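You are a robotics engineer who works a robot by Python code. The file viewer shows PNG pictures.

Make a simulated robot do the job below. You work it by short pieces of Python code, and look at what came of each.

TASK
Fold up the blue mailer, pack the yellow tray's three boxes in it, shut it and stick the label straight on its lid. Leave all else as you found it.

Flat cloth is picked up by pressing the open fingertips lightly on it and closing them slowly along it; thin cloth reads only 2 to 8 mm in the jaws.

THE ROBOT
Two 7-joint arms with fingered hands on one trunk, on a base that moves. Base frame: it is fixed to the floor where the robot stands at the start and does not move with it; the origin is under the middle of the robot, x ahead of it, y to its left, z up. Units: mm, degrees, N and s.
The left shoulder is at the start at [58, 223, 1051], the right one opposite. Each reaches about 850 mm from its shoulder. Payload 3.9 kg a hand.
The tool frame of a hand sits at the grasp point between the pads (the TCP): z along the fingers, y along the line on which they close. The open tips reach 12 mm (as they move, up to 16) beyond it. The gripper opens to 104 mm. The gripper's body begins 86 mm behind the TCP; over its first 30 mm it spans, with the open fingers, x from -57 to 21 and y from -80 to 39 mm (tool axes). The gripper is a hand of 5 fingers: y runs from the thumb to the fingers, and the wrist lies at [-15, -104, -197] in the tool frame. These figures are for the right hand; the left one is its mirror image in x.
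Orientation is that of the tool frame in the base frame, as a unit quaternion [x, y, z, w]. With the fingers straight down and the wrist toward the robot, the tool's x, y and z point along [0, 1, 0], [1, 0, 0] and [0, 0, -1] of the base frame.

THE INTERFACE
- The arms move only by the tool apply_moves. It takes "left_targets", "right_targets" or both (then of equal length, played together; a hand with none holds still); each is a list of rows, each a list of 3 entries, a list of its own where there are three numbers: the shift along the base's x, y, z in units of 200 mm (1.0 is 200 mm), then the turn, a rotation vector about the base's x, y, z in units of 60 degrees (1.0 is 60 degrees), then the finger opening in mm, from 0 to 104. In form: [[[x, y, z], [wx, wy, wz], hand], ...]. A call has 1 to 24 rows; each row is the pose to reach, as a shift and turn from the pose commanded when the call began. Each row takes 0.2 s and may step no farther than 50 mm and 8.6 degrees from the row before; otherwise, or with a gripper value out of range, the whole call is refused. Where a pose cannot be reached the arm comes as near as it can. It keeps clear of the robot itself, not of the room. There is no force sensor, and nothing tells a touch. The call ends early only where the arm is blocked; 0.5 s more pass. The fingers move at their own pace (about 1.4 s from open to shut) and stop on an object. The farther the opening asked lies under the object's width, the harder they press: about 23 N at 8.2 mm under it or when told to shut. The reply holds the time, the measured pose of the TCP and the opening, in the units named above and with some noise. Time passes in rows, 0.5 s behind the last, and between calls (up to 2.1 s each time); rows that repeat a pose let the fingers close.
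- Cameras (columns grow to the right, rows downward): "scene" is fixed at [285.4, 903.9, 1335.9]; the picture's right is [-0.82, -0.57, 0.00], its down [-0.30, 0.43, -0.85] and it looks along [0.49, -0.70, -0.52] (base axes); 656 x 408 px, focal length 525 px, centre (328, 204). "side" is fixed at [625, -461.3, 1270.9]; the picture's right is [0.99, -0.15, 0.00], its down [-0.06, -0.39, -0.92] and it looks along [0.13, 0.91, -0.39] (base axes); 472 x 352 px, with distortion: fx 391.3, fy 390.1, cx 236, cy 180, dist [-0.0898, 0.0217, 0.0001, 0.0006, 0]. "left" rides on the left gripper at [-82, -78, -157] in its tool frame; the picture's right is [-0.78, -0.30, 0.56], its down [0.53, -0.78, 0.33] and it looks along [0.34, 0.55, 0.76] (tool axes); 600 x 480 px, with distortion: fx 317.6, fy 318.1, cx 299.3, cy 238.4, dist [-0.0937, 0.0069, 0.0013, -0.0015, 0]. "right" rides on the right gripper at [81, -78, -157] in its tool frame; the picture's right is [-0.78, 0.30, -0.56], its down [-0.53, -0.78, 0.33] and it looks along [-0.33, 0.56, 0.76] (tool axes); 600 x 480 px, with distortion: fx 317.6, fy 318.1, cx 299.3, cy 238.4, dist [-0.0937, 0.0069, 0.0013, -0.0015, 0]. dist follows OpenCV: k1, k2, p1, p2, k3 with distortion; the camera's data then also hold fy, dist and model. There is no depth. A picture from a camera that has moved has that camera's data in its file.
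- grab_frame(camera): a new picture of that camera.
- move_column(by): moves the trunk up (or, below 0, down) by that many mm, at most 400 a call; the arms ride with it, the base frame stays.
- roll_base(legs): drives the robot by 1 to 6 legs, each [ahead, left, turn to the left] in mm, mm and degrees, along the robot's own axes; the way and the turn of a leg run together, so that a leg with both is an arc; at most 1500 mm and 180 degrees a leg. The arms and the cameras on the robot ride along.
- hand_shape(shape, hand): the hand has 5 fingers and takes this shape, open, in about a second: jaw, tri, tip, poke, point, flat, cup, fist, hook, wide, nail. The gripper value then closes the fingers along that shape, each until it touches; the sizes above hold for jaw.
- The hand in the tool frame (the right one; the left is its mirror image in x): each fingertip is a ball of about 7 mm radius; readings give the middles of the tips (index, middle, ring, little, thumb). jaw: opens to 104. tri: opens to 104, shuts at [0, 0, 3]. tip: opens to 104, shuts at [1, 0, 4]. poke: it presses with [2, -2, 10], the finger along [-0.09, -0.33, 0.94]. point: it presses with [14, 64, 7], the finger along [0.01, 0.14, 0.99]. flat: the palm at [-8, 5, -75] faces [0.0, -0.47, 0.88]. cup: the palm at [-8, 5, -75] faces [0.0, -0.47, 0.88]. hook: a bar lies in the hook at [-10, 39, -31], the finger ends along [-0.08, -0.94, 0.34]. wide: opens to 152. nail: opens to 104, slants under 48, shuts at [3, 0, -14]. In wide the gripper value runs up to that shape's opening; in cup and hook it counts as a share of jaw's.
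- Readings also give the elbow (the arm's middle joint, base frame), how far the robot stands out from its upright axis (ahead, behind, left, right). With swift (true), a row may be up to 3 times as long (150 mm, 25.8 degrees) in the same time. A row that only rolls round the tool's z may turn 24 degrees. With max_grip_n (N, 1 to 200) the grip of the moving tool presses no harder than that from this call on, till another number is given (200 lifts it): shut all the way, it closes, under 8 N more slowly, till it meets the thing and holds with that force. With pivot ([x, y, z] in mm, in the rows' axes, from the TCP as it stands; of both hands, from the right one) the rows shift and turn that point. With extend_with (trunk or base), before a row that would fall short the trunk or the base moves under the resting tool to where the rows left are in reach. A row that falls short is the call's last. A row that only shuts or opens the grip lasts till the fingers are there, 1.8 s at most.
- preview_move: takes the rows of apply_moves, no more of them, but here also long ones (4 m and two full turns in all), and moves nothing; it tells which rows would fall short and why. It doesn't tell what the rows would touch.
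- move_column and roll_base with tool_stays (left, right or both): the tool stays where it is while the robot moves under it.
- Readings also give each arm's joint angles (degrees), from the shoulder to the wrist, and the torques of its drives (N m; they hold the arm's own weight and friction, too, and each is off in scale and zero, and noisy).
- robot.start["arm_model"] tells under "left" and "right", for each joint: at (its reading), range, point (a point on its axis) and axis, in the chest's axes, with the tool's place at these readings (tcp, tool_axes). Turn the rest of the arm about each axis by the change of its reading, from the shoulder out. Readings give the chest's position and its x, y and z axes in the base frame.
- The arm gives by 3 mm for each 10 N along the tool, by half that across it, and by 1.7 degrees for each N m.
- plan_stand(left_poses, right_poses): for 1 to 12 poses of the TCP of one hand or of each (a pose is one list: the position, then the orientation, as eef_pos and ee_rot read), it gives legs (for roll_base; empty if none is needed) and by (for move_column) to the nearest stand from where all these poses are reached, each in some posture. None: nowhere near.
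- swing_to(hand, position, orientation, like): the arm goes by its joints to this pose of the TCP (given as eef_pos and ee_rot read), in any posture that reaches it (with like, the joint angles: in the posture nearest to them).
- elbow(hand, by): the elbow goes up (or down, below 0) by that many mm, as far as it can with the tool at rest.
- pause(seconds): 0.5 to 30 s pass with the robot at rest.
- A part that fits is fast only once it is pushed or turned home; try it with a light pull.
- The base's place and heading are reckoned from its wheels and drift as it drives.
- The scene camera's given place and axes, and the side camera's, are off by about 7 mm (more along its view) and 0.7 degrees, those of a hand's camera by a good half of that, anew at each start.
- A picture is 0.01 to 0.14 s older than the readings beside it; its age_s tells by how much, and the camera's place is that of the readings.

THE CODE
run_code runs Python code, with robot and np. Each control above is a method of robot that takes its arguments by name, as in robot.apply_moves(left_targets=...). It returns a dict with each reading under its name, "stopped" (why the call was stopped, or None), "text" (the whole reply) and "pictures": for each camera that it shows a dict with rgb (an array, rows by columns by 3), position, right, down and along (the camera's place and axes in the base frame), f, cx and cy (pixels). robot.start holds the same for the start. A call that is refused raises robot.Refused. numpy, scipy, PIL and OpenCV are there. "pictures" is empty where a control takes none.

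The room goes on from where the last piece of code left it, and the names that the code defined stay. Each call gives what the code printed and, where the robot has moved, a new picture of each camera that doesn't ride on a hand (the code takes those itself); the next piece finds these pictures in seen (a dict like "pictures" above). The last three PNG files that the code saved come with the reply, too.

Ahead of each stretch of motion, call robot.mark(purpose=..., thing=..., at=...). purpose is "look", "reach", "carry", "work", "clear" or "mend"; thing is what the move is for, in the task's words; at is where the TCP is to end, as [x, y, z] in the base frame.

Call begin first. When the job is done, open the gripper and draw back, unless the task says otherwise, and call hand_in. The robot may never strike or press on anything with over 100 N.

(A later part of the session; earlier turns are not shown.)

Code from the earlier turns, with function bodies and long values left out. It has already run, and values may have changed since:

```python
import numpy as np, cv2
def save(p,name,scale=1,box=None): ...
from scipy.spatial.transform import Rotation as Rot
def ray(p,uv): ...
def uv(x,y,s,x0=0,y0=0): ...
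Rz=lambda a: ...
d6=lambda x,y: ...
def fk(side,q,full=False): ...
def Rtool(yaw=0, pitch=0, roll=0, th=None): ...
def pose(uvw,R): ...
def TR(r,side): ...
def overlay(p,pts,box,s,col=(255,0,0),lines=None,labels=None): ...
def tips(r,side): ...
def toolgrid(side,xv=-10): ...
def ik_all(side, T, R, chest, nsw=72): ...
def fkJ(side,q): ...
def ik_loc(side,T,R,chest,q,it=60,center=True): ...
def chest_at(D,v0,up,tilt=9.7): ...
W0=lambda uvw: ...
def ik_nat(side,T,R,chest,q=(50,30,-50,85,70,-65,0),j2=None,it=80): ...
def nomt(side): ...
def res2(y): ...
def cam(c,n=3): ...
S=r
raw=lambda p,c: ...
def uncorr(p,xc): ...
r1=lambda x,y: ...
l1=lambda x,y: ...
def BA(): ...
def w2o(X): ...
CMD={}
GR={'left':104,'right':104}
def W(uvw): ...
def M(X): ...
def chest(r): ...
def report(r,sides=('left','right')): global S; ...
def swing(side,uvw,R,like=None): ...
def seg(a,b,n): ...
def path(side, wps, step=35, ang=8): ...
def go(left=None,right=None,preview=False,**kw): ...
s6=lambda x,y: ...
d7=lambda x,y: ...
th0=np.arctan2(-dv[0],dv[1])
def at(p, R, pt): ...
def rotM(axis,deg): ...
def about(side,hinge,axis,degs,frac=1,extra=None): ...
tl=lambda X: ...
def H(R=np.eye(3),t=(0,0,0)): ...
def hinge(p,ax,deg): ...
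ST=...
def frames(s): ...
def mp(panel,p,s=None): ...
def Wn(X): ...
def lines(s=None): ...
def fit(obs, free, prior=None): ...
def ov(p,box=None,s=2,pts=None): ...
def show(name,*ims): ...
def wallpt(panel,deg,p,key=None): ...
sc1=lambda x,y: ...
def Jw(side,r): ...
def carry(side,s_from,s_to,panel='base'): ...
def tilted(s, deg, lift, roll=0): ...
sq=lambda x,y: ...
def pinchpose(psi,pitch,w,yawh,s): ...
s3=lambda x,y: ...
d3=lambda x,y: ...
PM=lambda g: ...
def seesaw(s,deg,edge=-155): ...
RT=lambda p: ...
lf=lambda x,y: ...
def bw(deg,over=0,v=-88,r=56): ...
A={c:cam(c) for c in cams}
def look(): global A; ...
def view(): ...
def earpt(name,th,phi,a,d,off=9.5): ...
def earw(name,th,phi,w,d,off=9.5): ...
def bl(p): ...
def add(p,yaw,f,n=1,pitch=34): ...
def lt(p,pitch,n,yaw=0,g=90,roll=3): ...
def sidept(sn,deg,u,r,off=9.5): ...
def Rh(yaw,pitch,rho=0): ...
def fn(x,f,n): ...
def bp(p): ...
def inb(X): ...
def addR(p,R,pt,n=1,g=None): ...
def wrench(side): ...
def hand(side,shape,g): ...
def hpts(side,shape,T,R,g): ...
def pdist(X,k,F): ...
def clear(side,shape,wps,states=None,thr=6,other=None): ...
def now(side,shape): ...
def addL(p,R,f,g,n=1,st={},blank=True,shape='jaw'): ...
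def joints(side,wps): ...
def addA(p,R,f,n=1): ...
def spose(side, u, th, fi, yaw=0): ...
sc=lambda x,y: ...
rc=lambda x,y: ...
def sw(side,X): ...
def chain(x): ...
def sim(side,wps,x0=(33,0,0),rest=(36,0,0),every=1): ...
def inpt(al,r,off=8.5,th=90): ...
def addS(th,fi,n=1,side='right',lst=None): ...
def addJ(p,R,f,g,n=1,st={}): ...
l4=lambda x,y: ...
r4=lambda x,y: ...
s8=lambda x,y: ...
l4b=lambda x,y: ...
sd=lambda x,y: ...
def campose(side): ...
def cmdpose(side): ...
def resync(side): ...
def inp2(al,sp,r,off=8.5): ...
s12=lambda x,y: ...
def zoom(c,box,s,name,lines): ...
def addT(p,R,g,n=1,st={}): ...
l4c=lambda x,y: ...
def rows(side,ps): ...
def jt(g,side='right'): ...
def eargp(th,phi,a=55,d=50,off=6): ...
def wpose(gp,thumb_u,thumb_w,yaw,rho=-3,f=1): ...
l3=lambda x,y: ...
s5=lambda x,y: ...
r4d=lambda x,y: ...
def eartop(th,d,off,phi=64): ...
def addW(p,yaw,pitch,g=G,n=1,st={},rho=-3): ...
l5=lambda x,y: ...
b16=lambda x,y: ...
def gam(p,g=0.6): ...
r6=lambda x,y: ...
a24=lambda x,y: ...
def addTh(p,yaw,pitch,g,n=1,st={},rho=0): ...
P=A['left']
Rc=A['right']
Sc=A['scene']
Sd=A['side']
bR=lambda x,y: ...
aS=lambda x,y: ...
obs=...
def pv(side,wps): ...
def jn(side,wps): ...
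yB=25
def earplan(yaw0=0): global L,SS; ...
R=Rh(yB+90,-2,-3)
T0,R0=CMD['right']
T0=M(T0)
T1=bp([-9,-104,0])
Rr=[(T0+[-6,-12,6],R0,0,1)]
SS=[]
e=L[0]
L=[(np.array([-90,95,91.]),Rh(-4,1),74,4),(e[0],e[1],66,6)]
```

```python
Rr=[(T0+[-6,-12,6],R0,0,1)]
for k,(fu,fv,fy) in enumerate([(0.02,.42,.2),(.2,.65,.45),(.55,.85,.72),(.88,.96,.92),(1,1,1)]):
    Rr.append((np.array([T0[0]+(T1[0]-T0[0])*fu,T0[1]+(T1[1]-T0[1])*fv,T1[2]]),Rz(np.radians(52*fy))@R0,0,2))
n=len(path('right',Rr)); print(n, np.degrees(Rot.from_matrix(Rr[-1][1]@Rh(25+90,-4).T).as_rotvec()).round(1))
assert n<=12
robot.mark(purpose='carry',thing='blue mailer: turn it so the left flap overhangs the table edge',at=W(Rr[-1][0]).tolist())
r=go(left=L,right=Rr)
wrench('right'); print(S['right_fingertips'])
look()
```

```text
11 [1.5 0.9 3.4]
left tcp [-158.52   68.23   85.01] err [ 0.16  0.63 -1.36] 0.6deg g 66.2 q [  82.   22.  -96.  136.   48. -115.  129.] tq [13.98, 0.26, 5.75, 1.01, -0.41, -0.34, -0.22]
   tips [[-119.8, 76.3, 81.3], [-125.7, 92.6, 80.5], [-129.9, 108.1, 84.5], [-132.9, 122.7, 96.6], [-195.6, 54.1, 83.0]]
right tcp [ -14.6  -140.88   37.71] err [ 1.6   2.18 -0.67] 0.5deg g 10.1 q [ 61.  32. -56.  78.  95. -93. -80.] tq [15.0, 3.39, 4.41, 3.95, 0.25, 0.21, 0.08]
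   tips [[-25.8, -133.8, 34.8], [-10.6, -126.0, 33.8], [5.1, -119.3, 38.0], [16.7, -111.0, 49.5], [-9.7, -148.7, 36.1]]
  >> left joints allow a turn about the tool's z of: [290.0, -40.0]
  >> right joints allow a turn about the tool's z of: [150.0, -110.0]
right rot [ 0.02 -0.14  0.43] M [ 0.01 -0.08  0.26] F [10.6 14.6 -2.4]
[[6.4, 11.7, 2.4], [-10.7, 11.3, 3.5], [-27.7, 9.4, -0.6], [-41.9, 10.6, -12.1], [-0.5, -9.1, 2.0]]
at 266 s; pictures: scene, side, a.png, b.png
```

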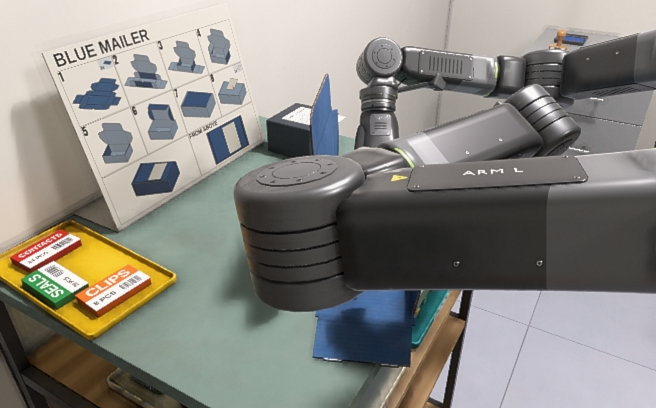

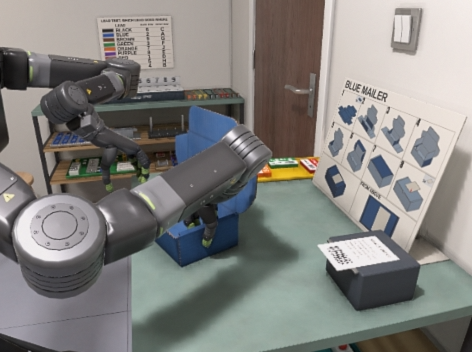

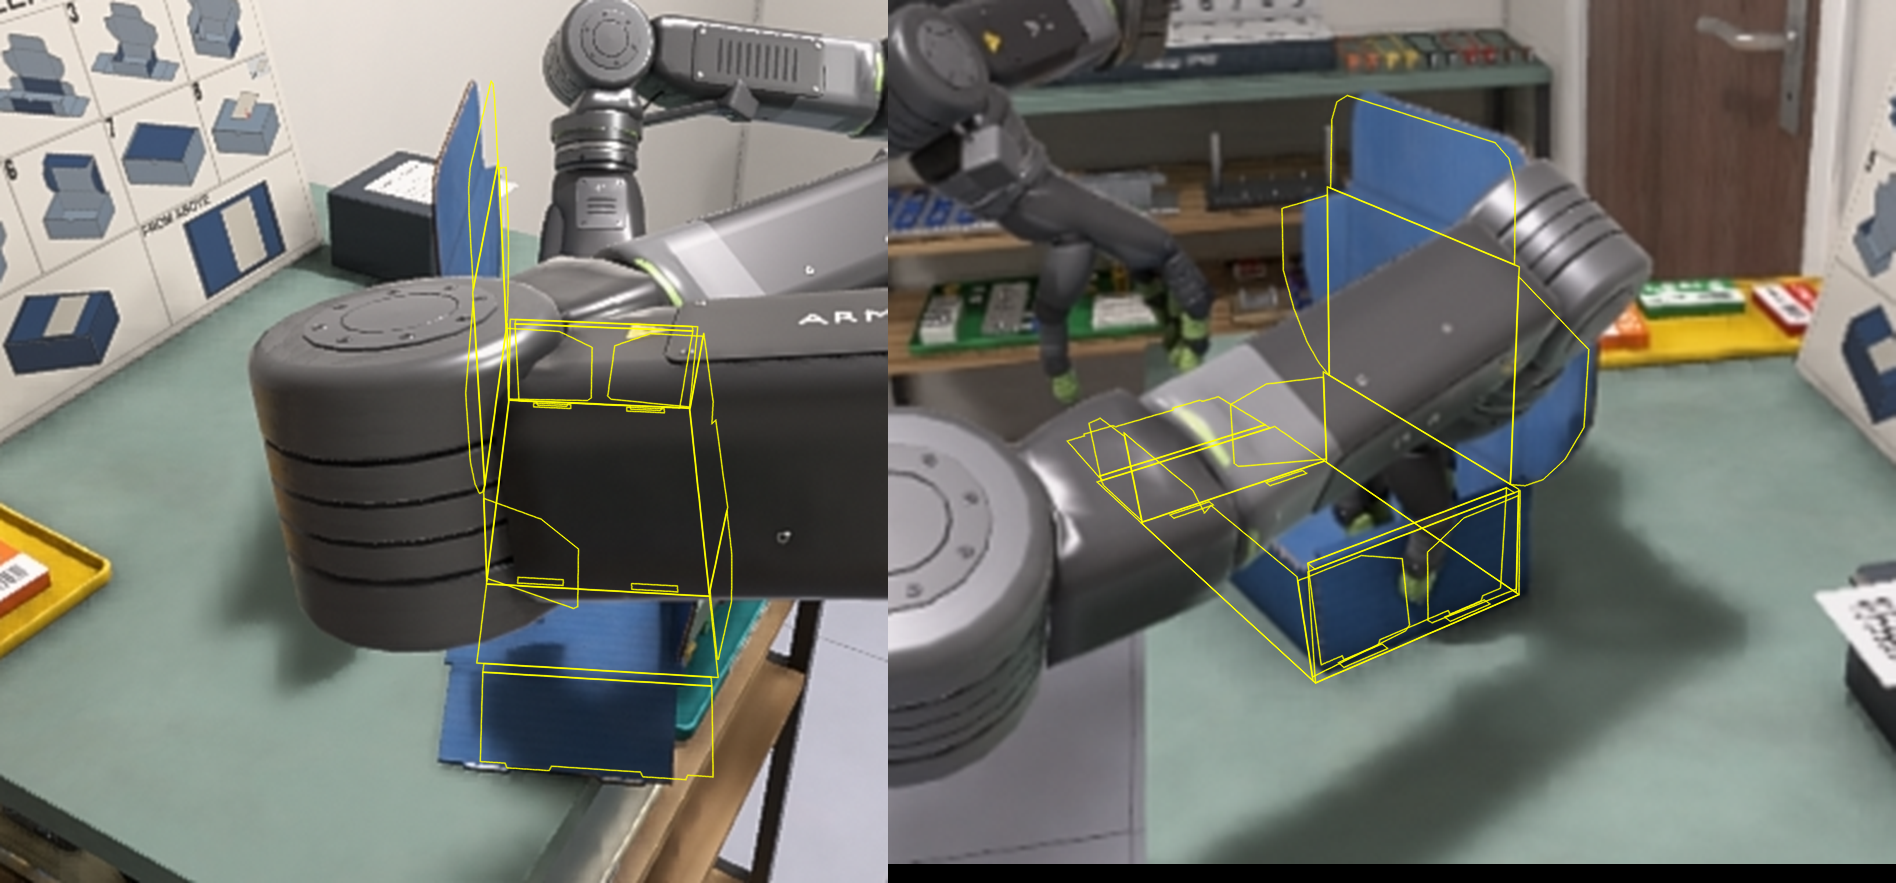

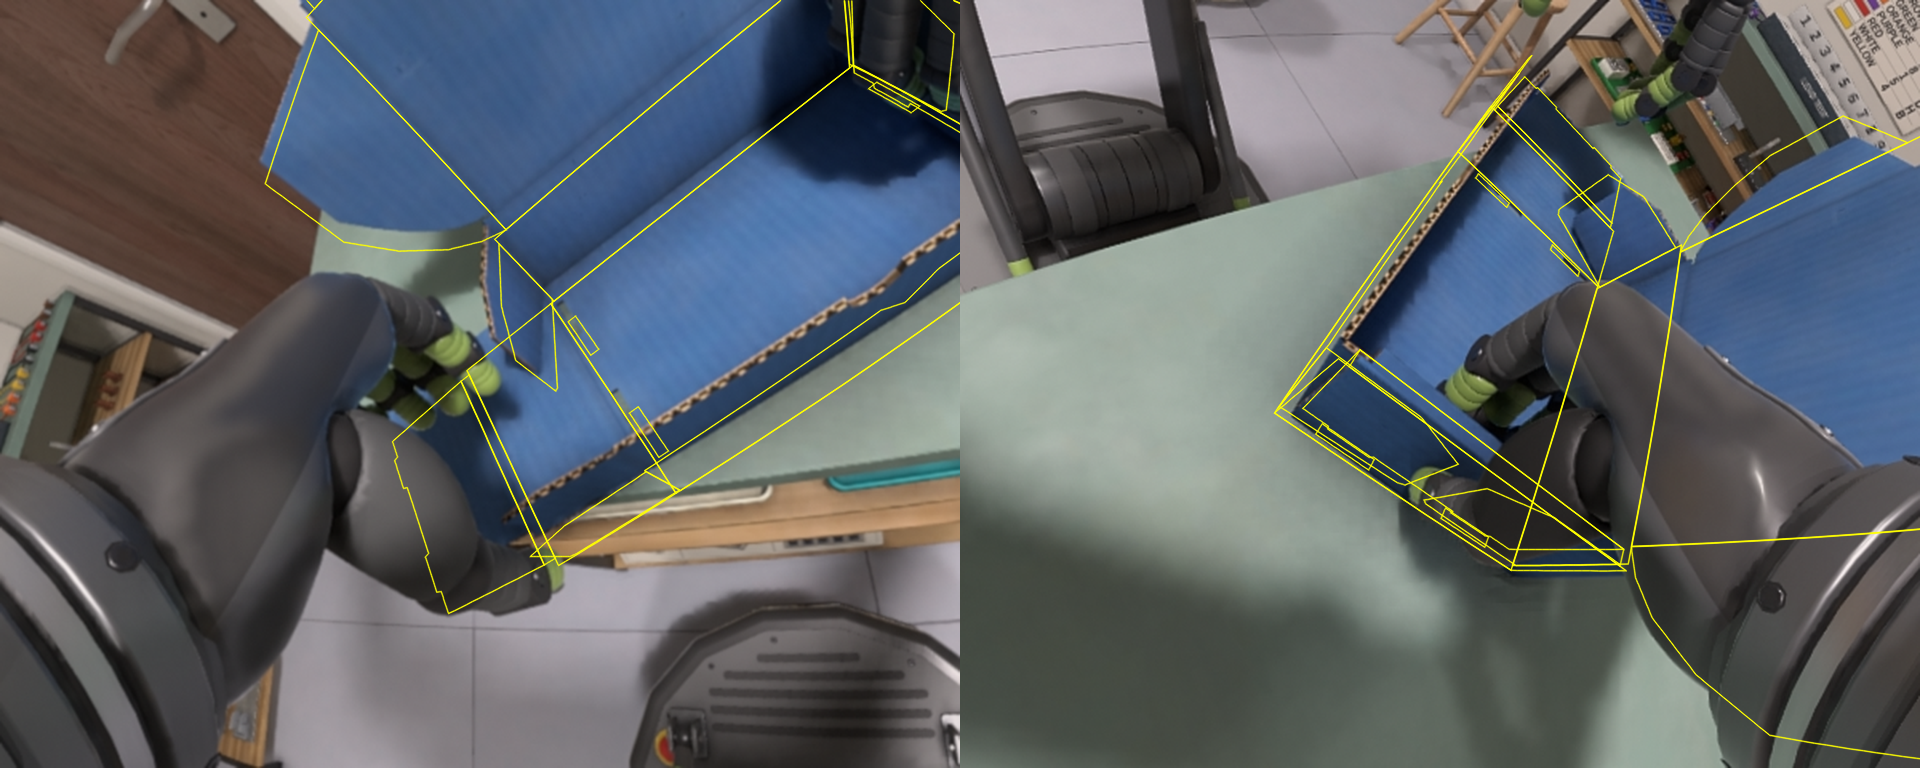

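```python
P=A['left']; Rc=A['right']; Sc=A['scene']; Sd=A['side']
save(P,'l.png',3,(180,60,600,400)); save(gam(Rc),'r.png',4,(180,30,480,380)); save(gam(Sd),'s.png',8,(140,170,270,290))
```

```text
at 266 s; pictures: l.png, r.png, s.png
```

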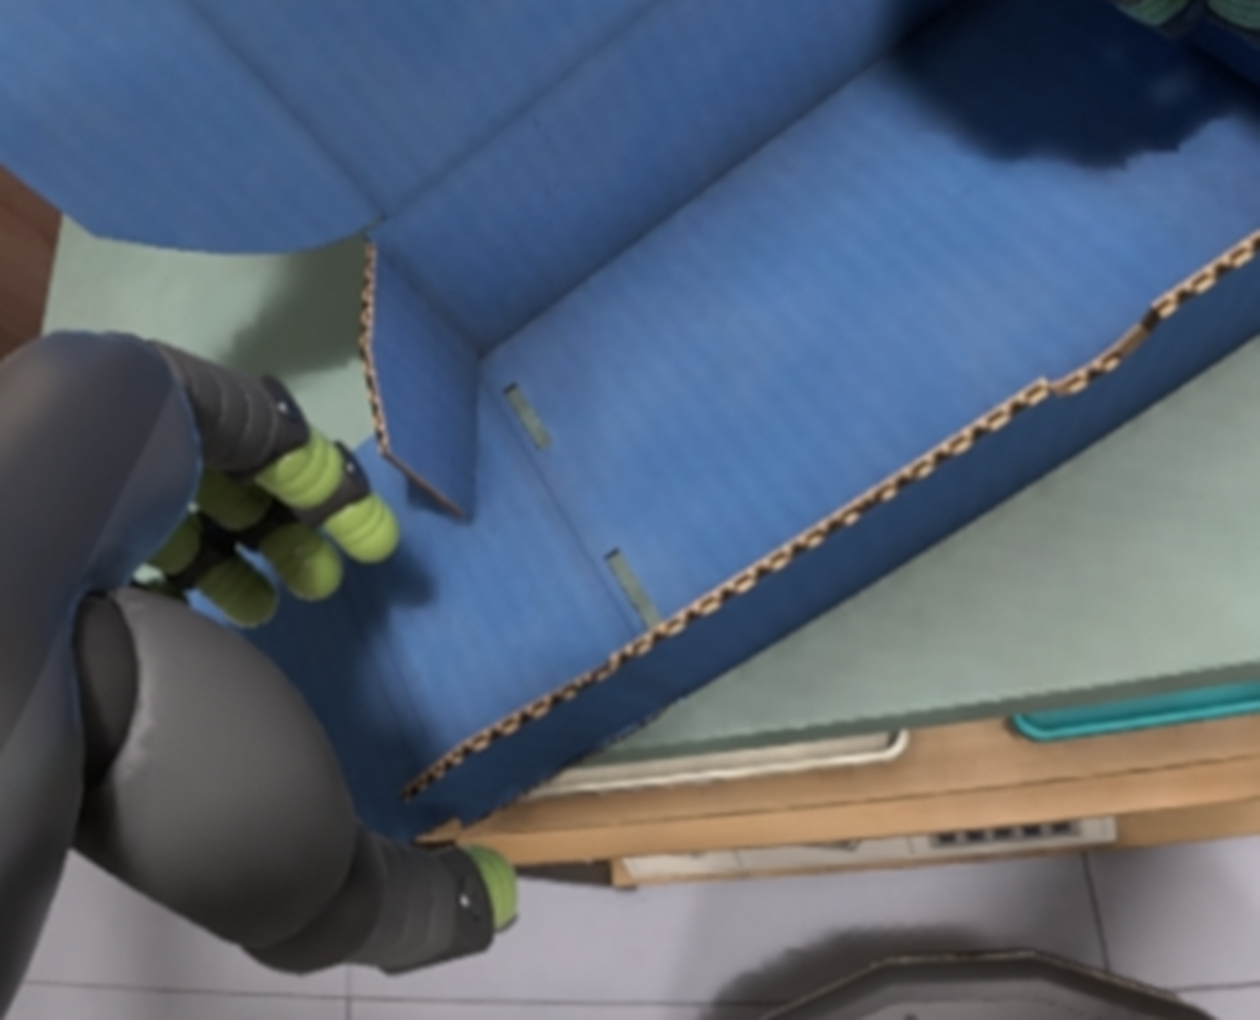

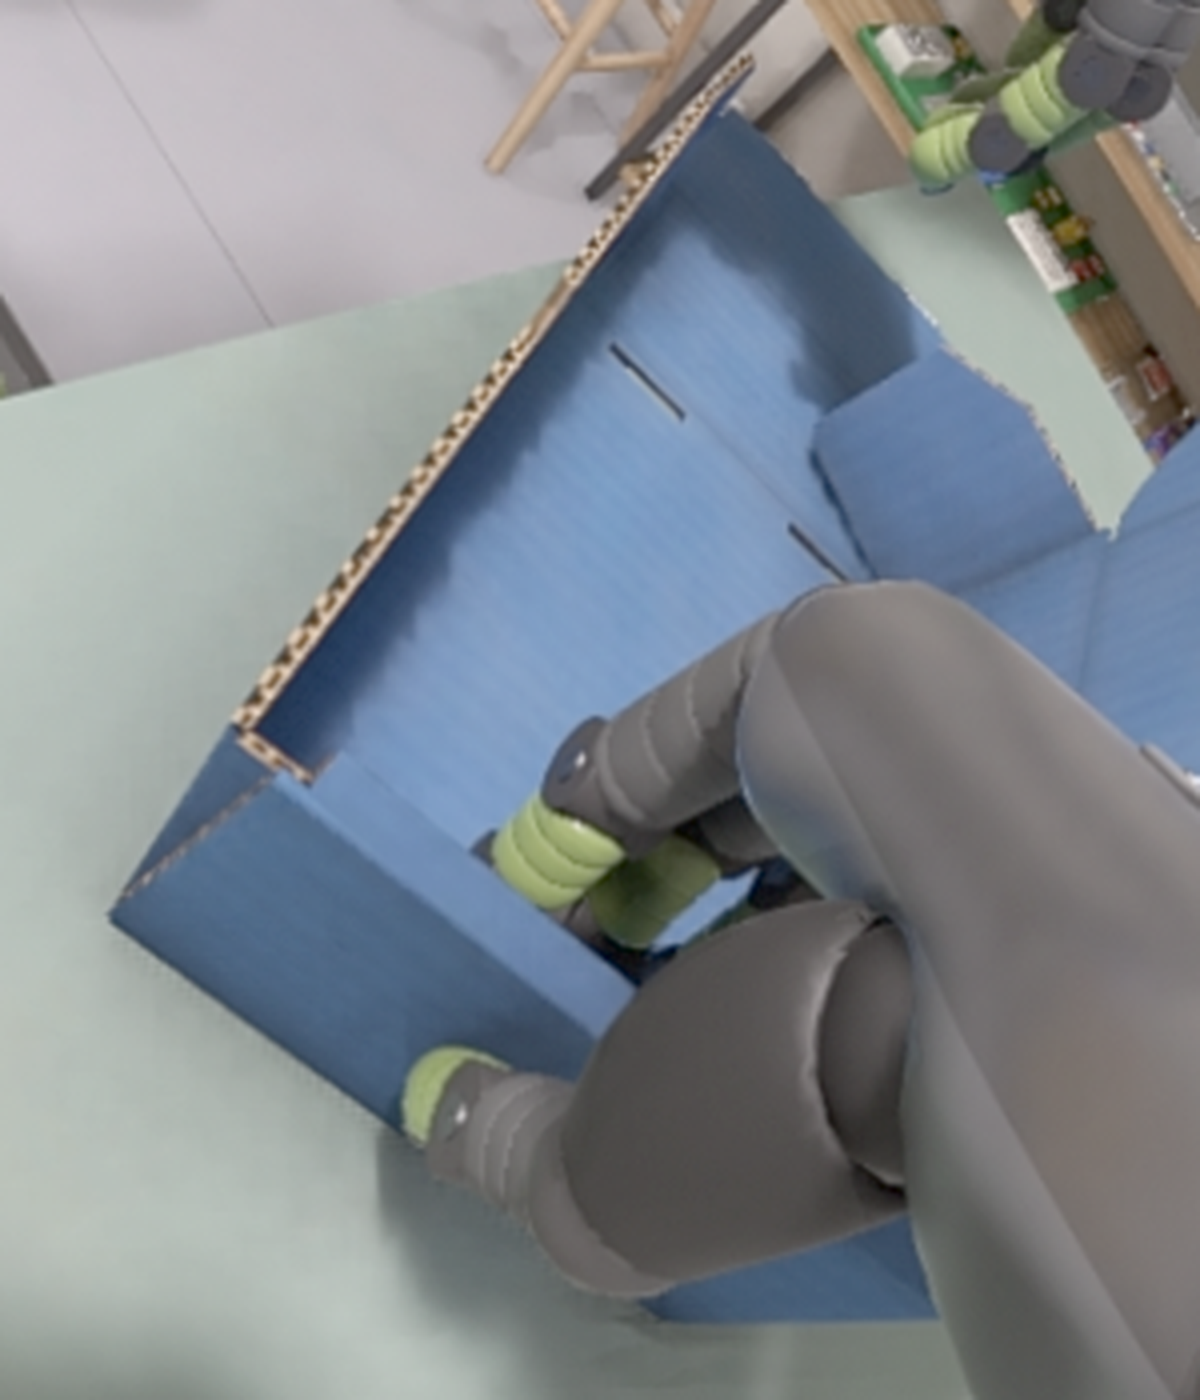

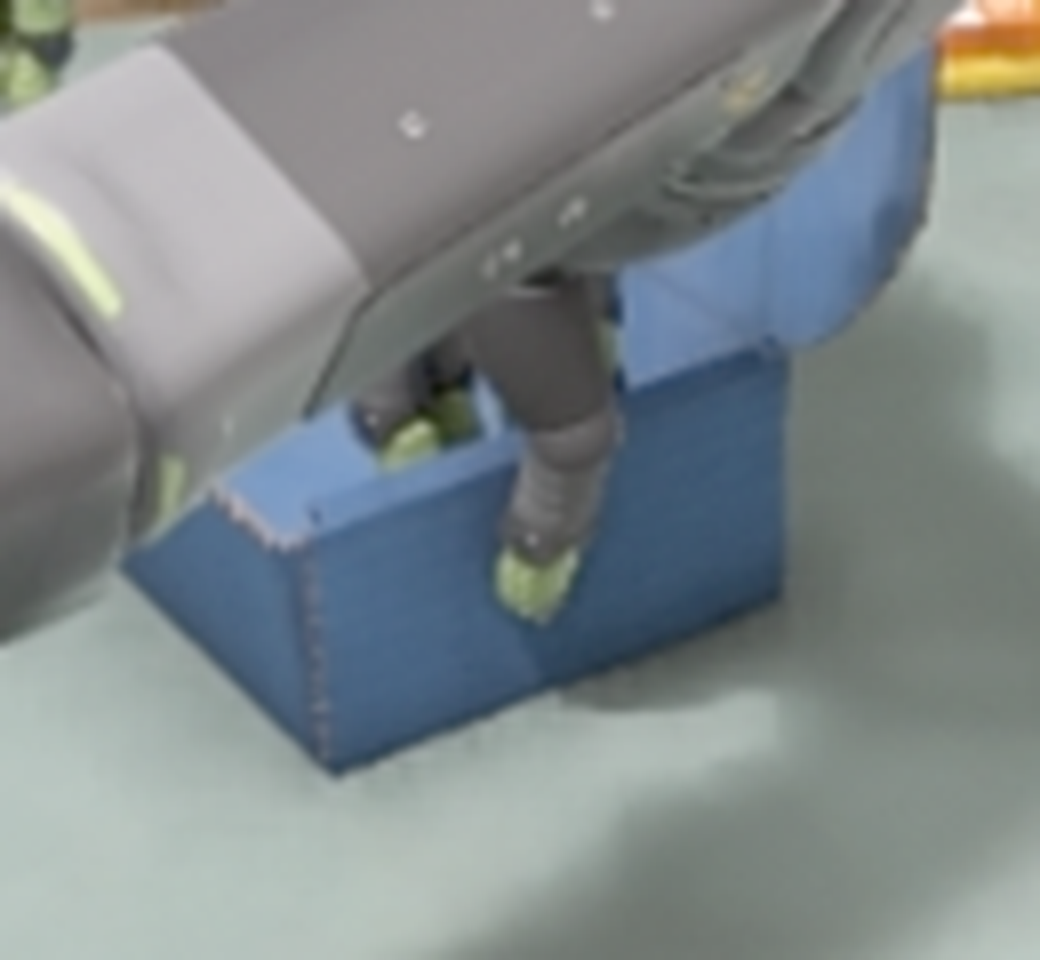

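```python
l3b=lambda x,y:np.array(uv(x,y,3,180,60)); r4e=lambda x,y:np.array(uv(x,y,4,180,30)); s8b=lambda x,y:np.array(uv(x,y,8,140,170))
obs=[(P,l3b(481,357),'base',(68,107)),(P,l3b(527,416),'base',(35,101.7)),(P,l3b(385,215),'back',(135.5,97)),(P,l3b(385,452),'earLB',(116.5,166.7,-1)),(P,l3b(466,518),'earLB',(73,166.7,-1)),(P,l3b(1047,383),'front',(-134,11,-1)),(P,l3b(1153,310),'front',(-134,-11,-1)),(P,l3b(405,797),'earLF',(-116.5,166.7,-1)),
(Rc,r4e(110,915),'outR',(-68,-107,-2)),(Rc,r4e(233,717),'front',(-134,-104.5,-2)),(Rc,r4e(648,381),'base',(-35,101.7)),(Rc,r4e(1113,537),'back',(135.5,97)),(Sd,s8b(335,778),'outR',(-68,-107,-2)),(Sd,s8b(782,595),'outR',(68,-107,-2)),(Sc,a24(438,763),'inL',(60,248)),(Sc,a24(672,784),'inL',(-60,248))]
fit(obs,['u','v','yaw','front','back','earLB','earLF']); yB=ST['yaw']
print(mp('inL',(-60,248)).round(),mp('inL',(60,248)).round(),bp([-68,107]).round())
T0,R0=CMD['right']; T0=M(T0); piv=inb(M(TR(S,'right')[0]))[0]; print('pinch',piv.round(1))
dy=26-yB; ST.update(u=-52,v=ST['v'],yaw=26); yB=26
T1=T0+bp(piv)-M(TR(S,'right')[0]); print(T1-T0,dy)
R1=Rz(np.radians(dy))@R0
Rr=[(T1,R1,0,2),(T1,R1,23,1),(None,None,None,1)]
robot.mark(purpose='work',thing='blue mailer: slide it to the edge and check the right tabs',at=W(T1).tolist())
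r=go(right=Rr); print(S['right_fingertips'])
look(); save(gam(A['left'],.5),'l.png',8,(480,0,600,130))
```

```text
{'u': -43.6, 'v': -38.5, 'yaw': 22.5, 'front': 85.4, 'back': 87.0, 'earLB': 63.6, 'earLF': 3.3} res [[-2.1, 0.8], [0.6, 0.5], [1.2, 0.9], [0.6, 0.9], [-0.5, -0.4], [-0.2, 1.4], [0.9, 1.5], [-0.7, 0.2], [-1.0, 0.1], [2.6, 1.5], [1.9, 1.5], [1.1, 4.3], [-1.5, 0.4], [0.3, 0.3], [0.7, -2.2], [-0.2, -1.3]]
[-194.  168.    0.] [-83. 214.   0.] [-147.   34.    0.]
pinch [ -12.4 -105.7   37.7]
[-2.21  1.95  0.  ] 3.4697789871222433
left tcp [-158.84   68.06   85.21] err [-0.15  0.45 -1.16] 0.4deg g 66.2 q [  82.   22.  -96.  136.   48. -115.  129.] tq [13.78, -1.01, 5.51, 1.51, -0.41, -0.34, -0.18]
   tips [[-120.1, 76.2, 81.5], [-126.0, 92.4, 80.7], [-130.3, 107.9, 84.8], [-133.2, 122.5, 96.9], [-195.9, 53.9, 83.1]]
right tcp [ -17.95 -140.1    37.41] err [ 0.47  1.02 -0.97] 0.2deg g 21.2 q [ 61.  31. -56.  77.  95. -95. -82.] tq [16.34, 2.95, 5.64, 4.71, 0.81, 0.06, 0.09]
   tips [[-33.3, -127.4, 32.2], [-17.1, -120.8, 32.6], [-0.6, -114.0, 36.7], [9.3, -105.0, 48.9], [-9.9, -153.1, 35.4]]
  >> right joints allow a turn about the tool's z of: [160.0, -110.0]
[[6.3, 19.1, 4.4], [-10.9, 16.1, 4.2], [-28.5, 13.0, 0.3], [-41.7, 14.9, -12.0], [0.0, -15.2, 2.6]]
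at 268 s; pictures: scene, side, a.png, b.png, l.png
```

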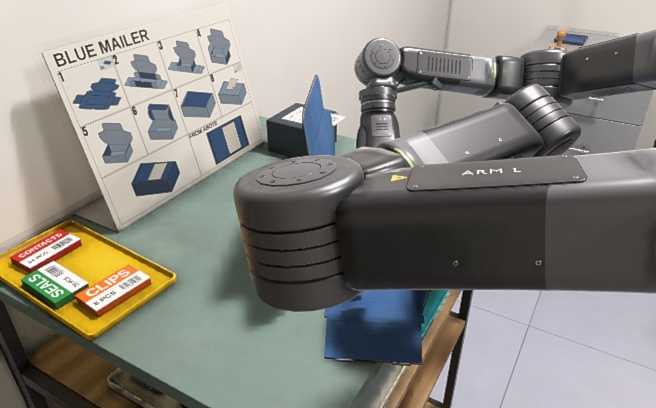

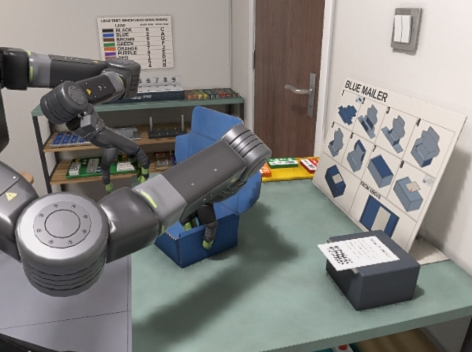

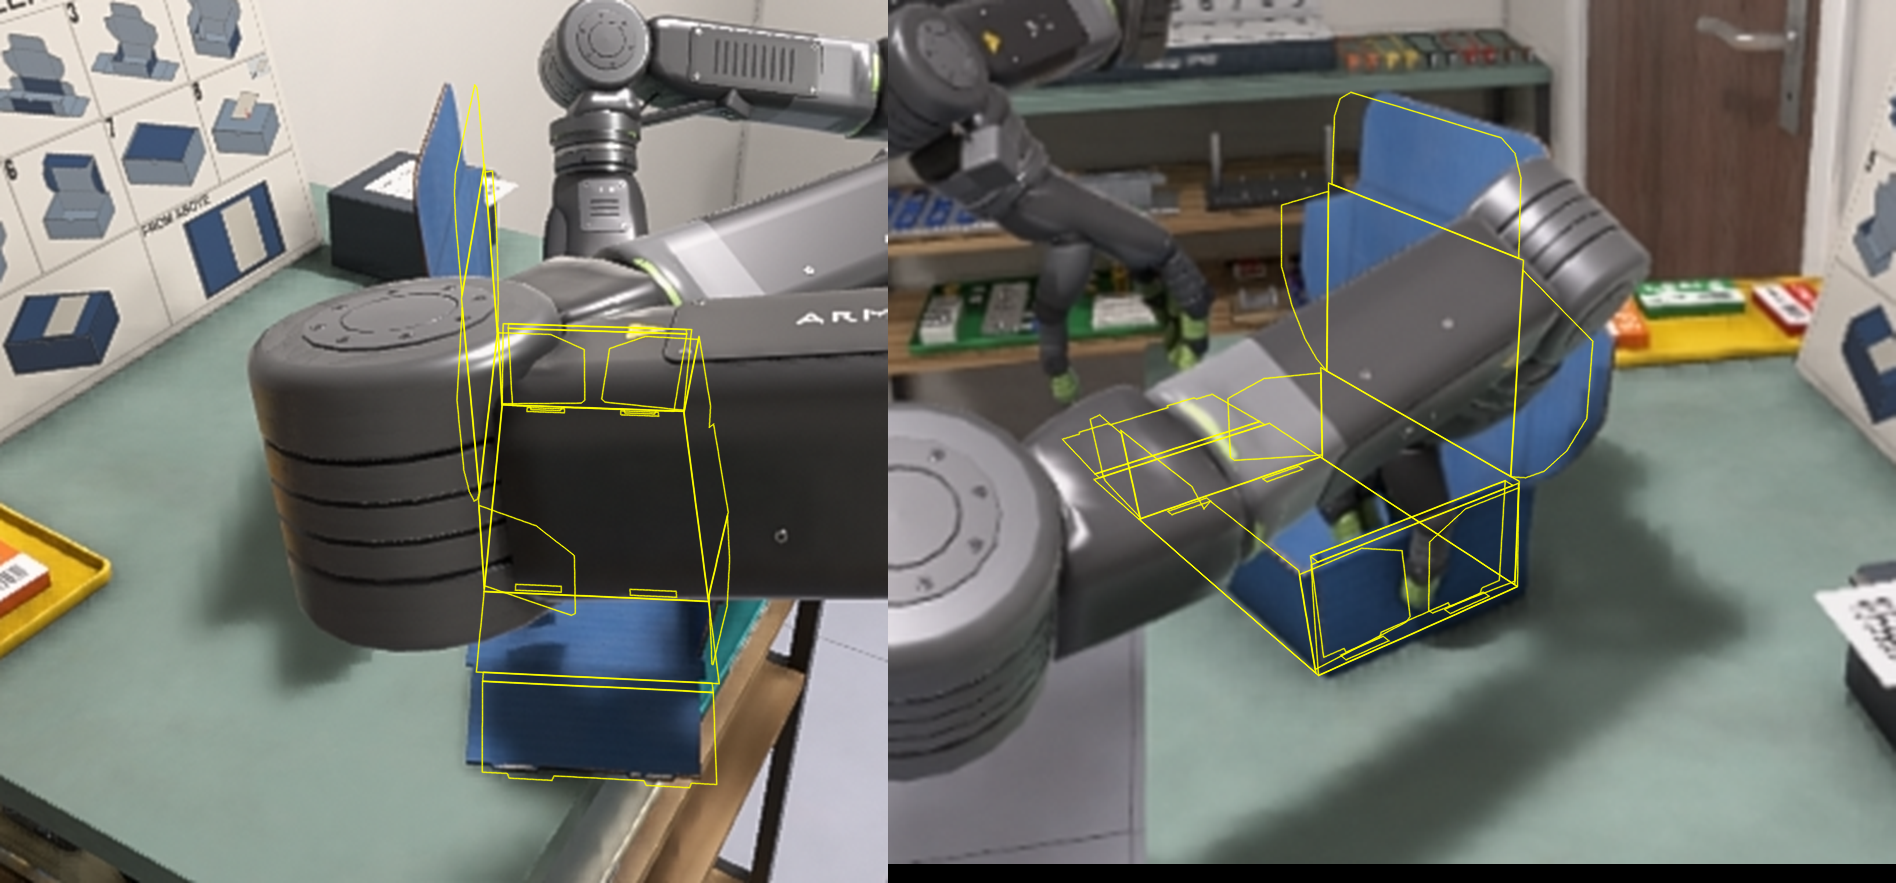

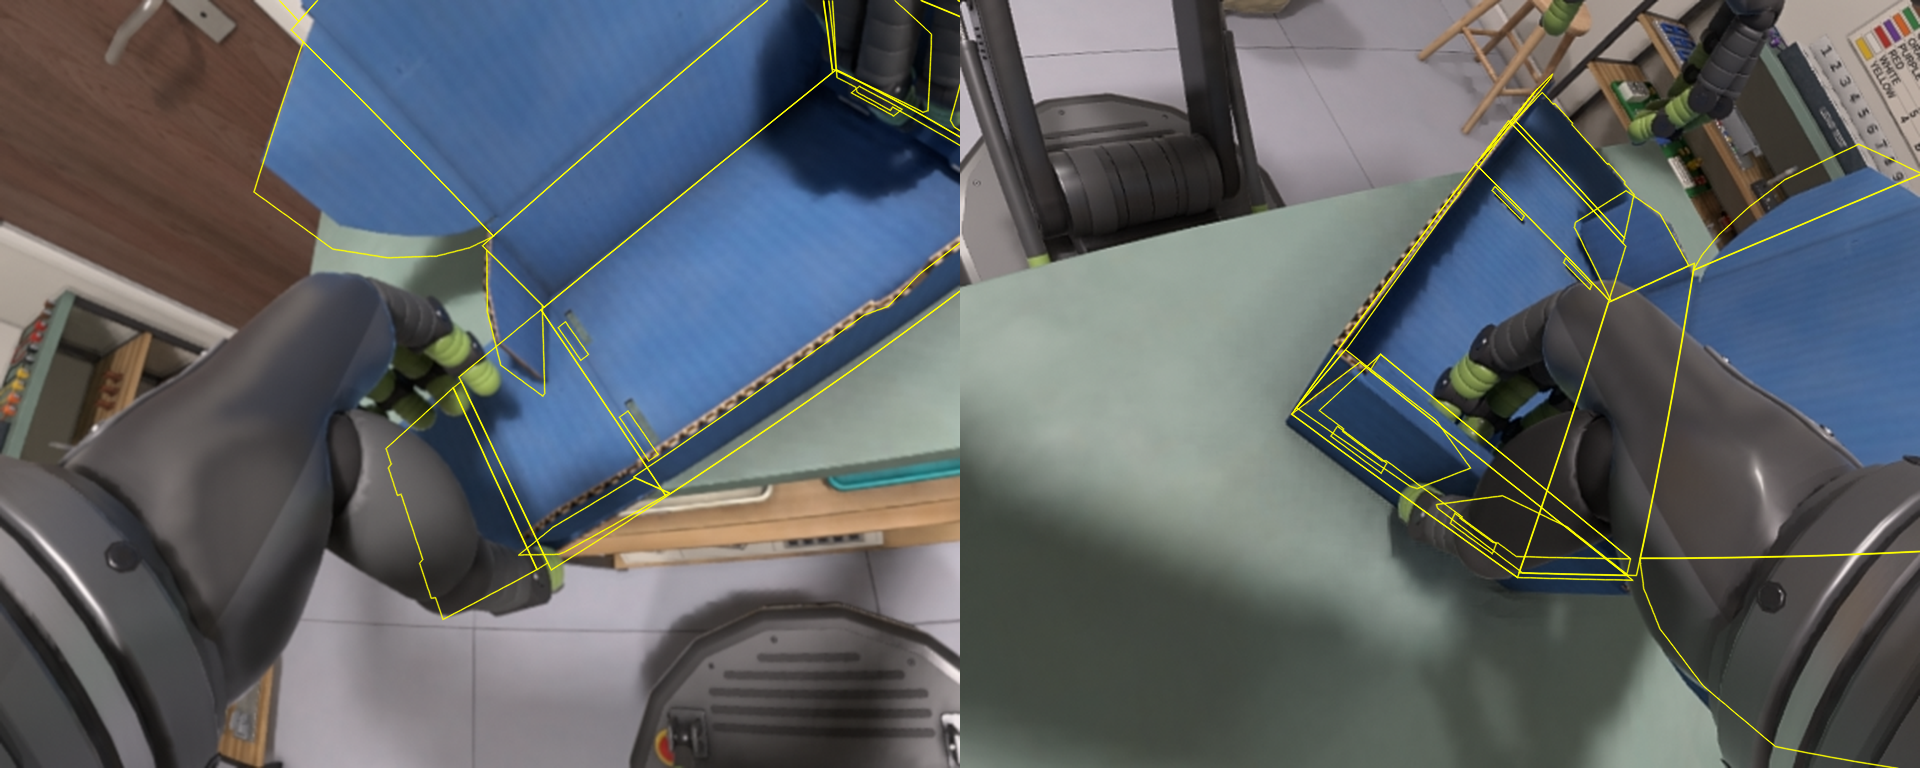

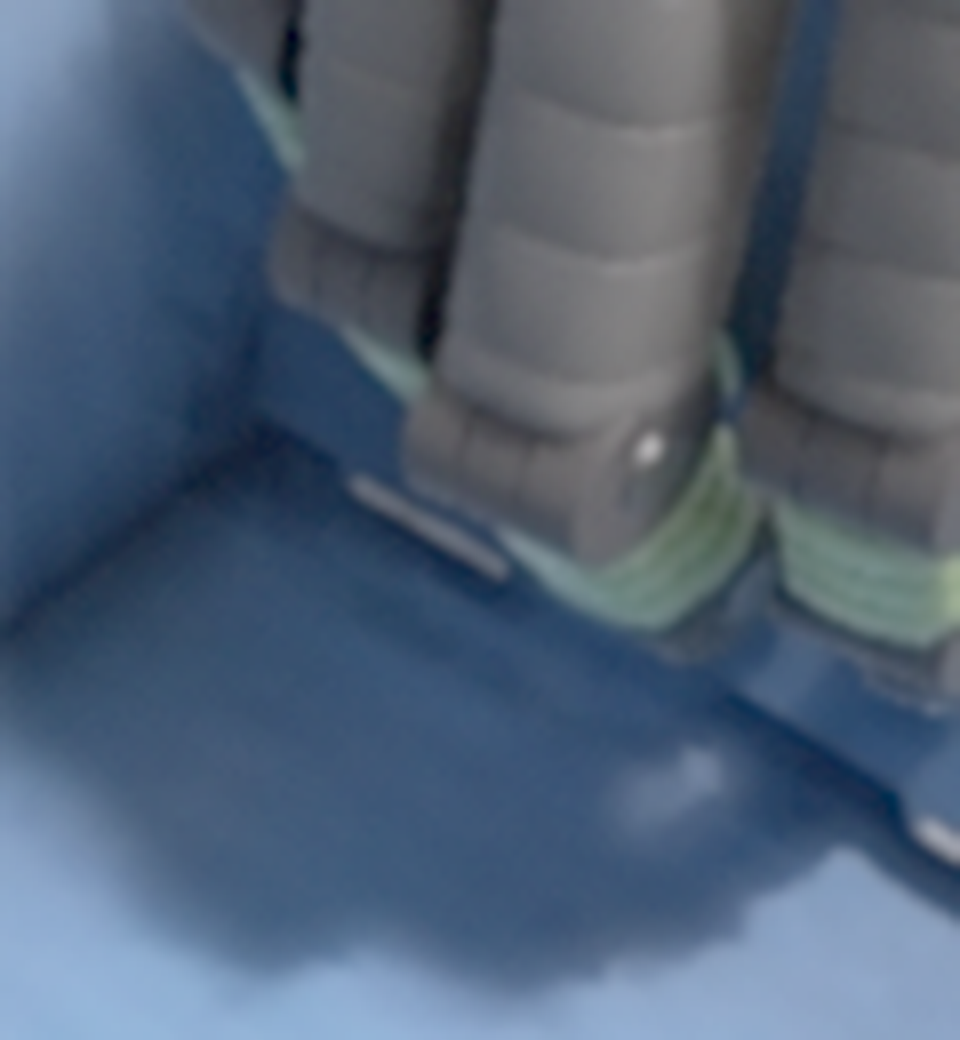

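```python
P=A['left']; Rc=A['right']; Sc=A['scene']; Sd=A['side']; l8=lambda x,y:np.array(uv(x,y,8,480,0))
obs=[(P,b16(549,299),'base',(68,107)),(P,b16(578,328),'base',(35,101.7)),(P,b16(496,215),'back',(135.5,97)),(P,b16(873,302),'front',(-134,11,-1)),(P,b16(928,258),'front',(-134,-11,-1)),
(Rc,bR(1286,422),'outR',(-68,-107,-2)),(Rc,bR(1335,343),'front',(-134,-104.5,-2)),(Rc,bR(1703,270),'back',(135.5,97)),(Sd,aS(1322,680),'outR',(-68,-107,-2)),(Sd,aS(1526,594),'outR',(68,-107,-2)),(Sc,a24(466,763),'inL',(60,248)),(Sc,a24(700,773),'inL',(-60,248))]
fit(obs,['u','v','yaw','front','back']); yB=ST['yaw']
print(sw('right',M(tips(S,'right'))).round(1).tolist())
for nm,px in (('tab back end',l8(352,483)),('tab front end',l8(505,575)),('front tab',l8(915,825)),('corner',l8(262,420))):
    o,v=ray(P,px); o=inb(M(o))[0]; v=Rz(th0+np.radians(yB)).T@v
    print(nm,[(o+v*(w-o[2])/v[2]).round(1).tolist() for w in (0,3,6)])
save(gam(Rc),'r.png',6,(180,180,440,400)); save(gam(Sd),'s.png',8,(140,170,270,290))
```

```text
{'u': -47.8, 'v': -42.6, 'yaw': 24.6, 'front': 85.4, 'back': 82.7} res [[-1.6, -1.1], [-0.2, 0.0], [0.7, 1.2], [-1.5, 1.8], [-0.1, 3.7], [-2.5, 1.3], [0.0, 4.2], [-2.0, 10.9], [0.3, 0.2], [0.1, -0.2], [0.6, -1.2], [0.0, 1.5]]
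[[24.0, 33.2], [23.1, 33.6], [22.4, 37.7], [26.5, 49.9], [-9.2, 36.4]]
tab back end [[52.4, -86.7, 0.0], [50.1, -84.7, 3.0], [47.8, -82.7, 6.0]]
tab front end [[30.8, -86.5, 0.0], [28.7, -84.5, 3.0], [26.7, -82.5, 6.0]]
front tab [[-19.5, -87.1, 0.0], [-21.0, -85.1, 3.0], [-22.4, -83.1, 6.0]]
corner [[67.1, -87.8, 0.0], [64.7, -85.8, 3.0], [62.2, -83.8, 6.0]]
at 268 s; pictures: r.png, s.png
```

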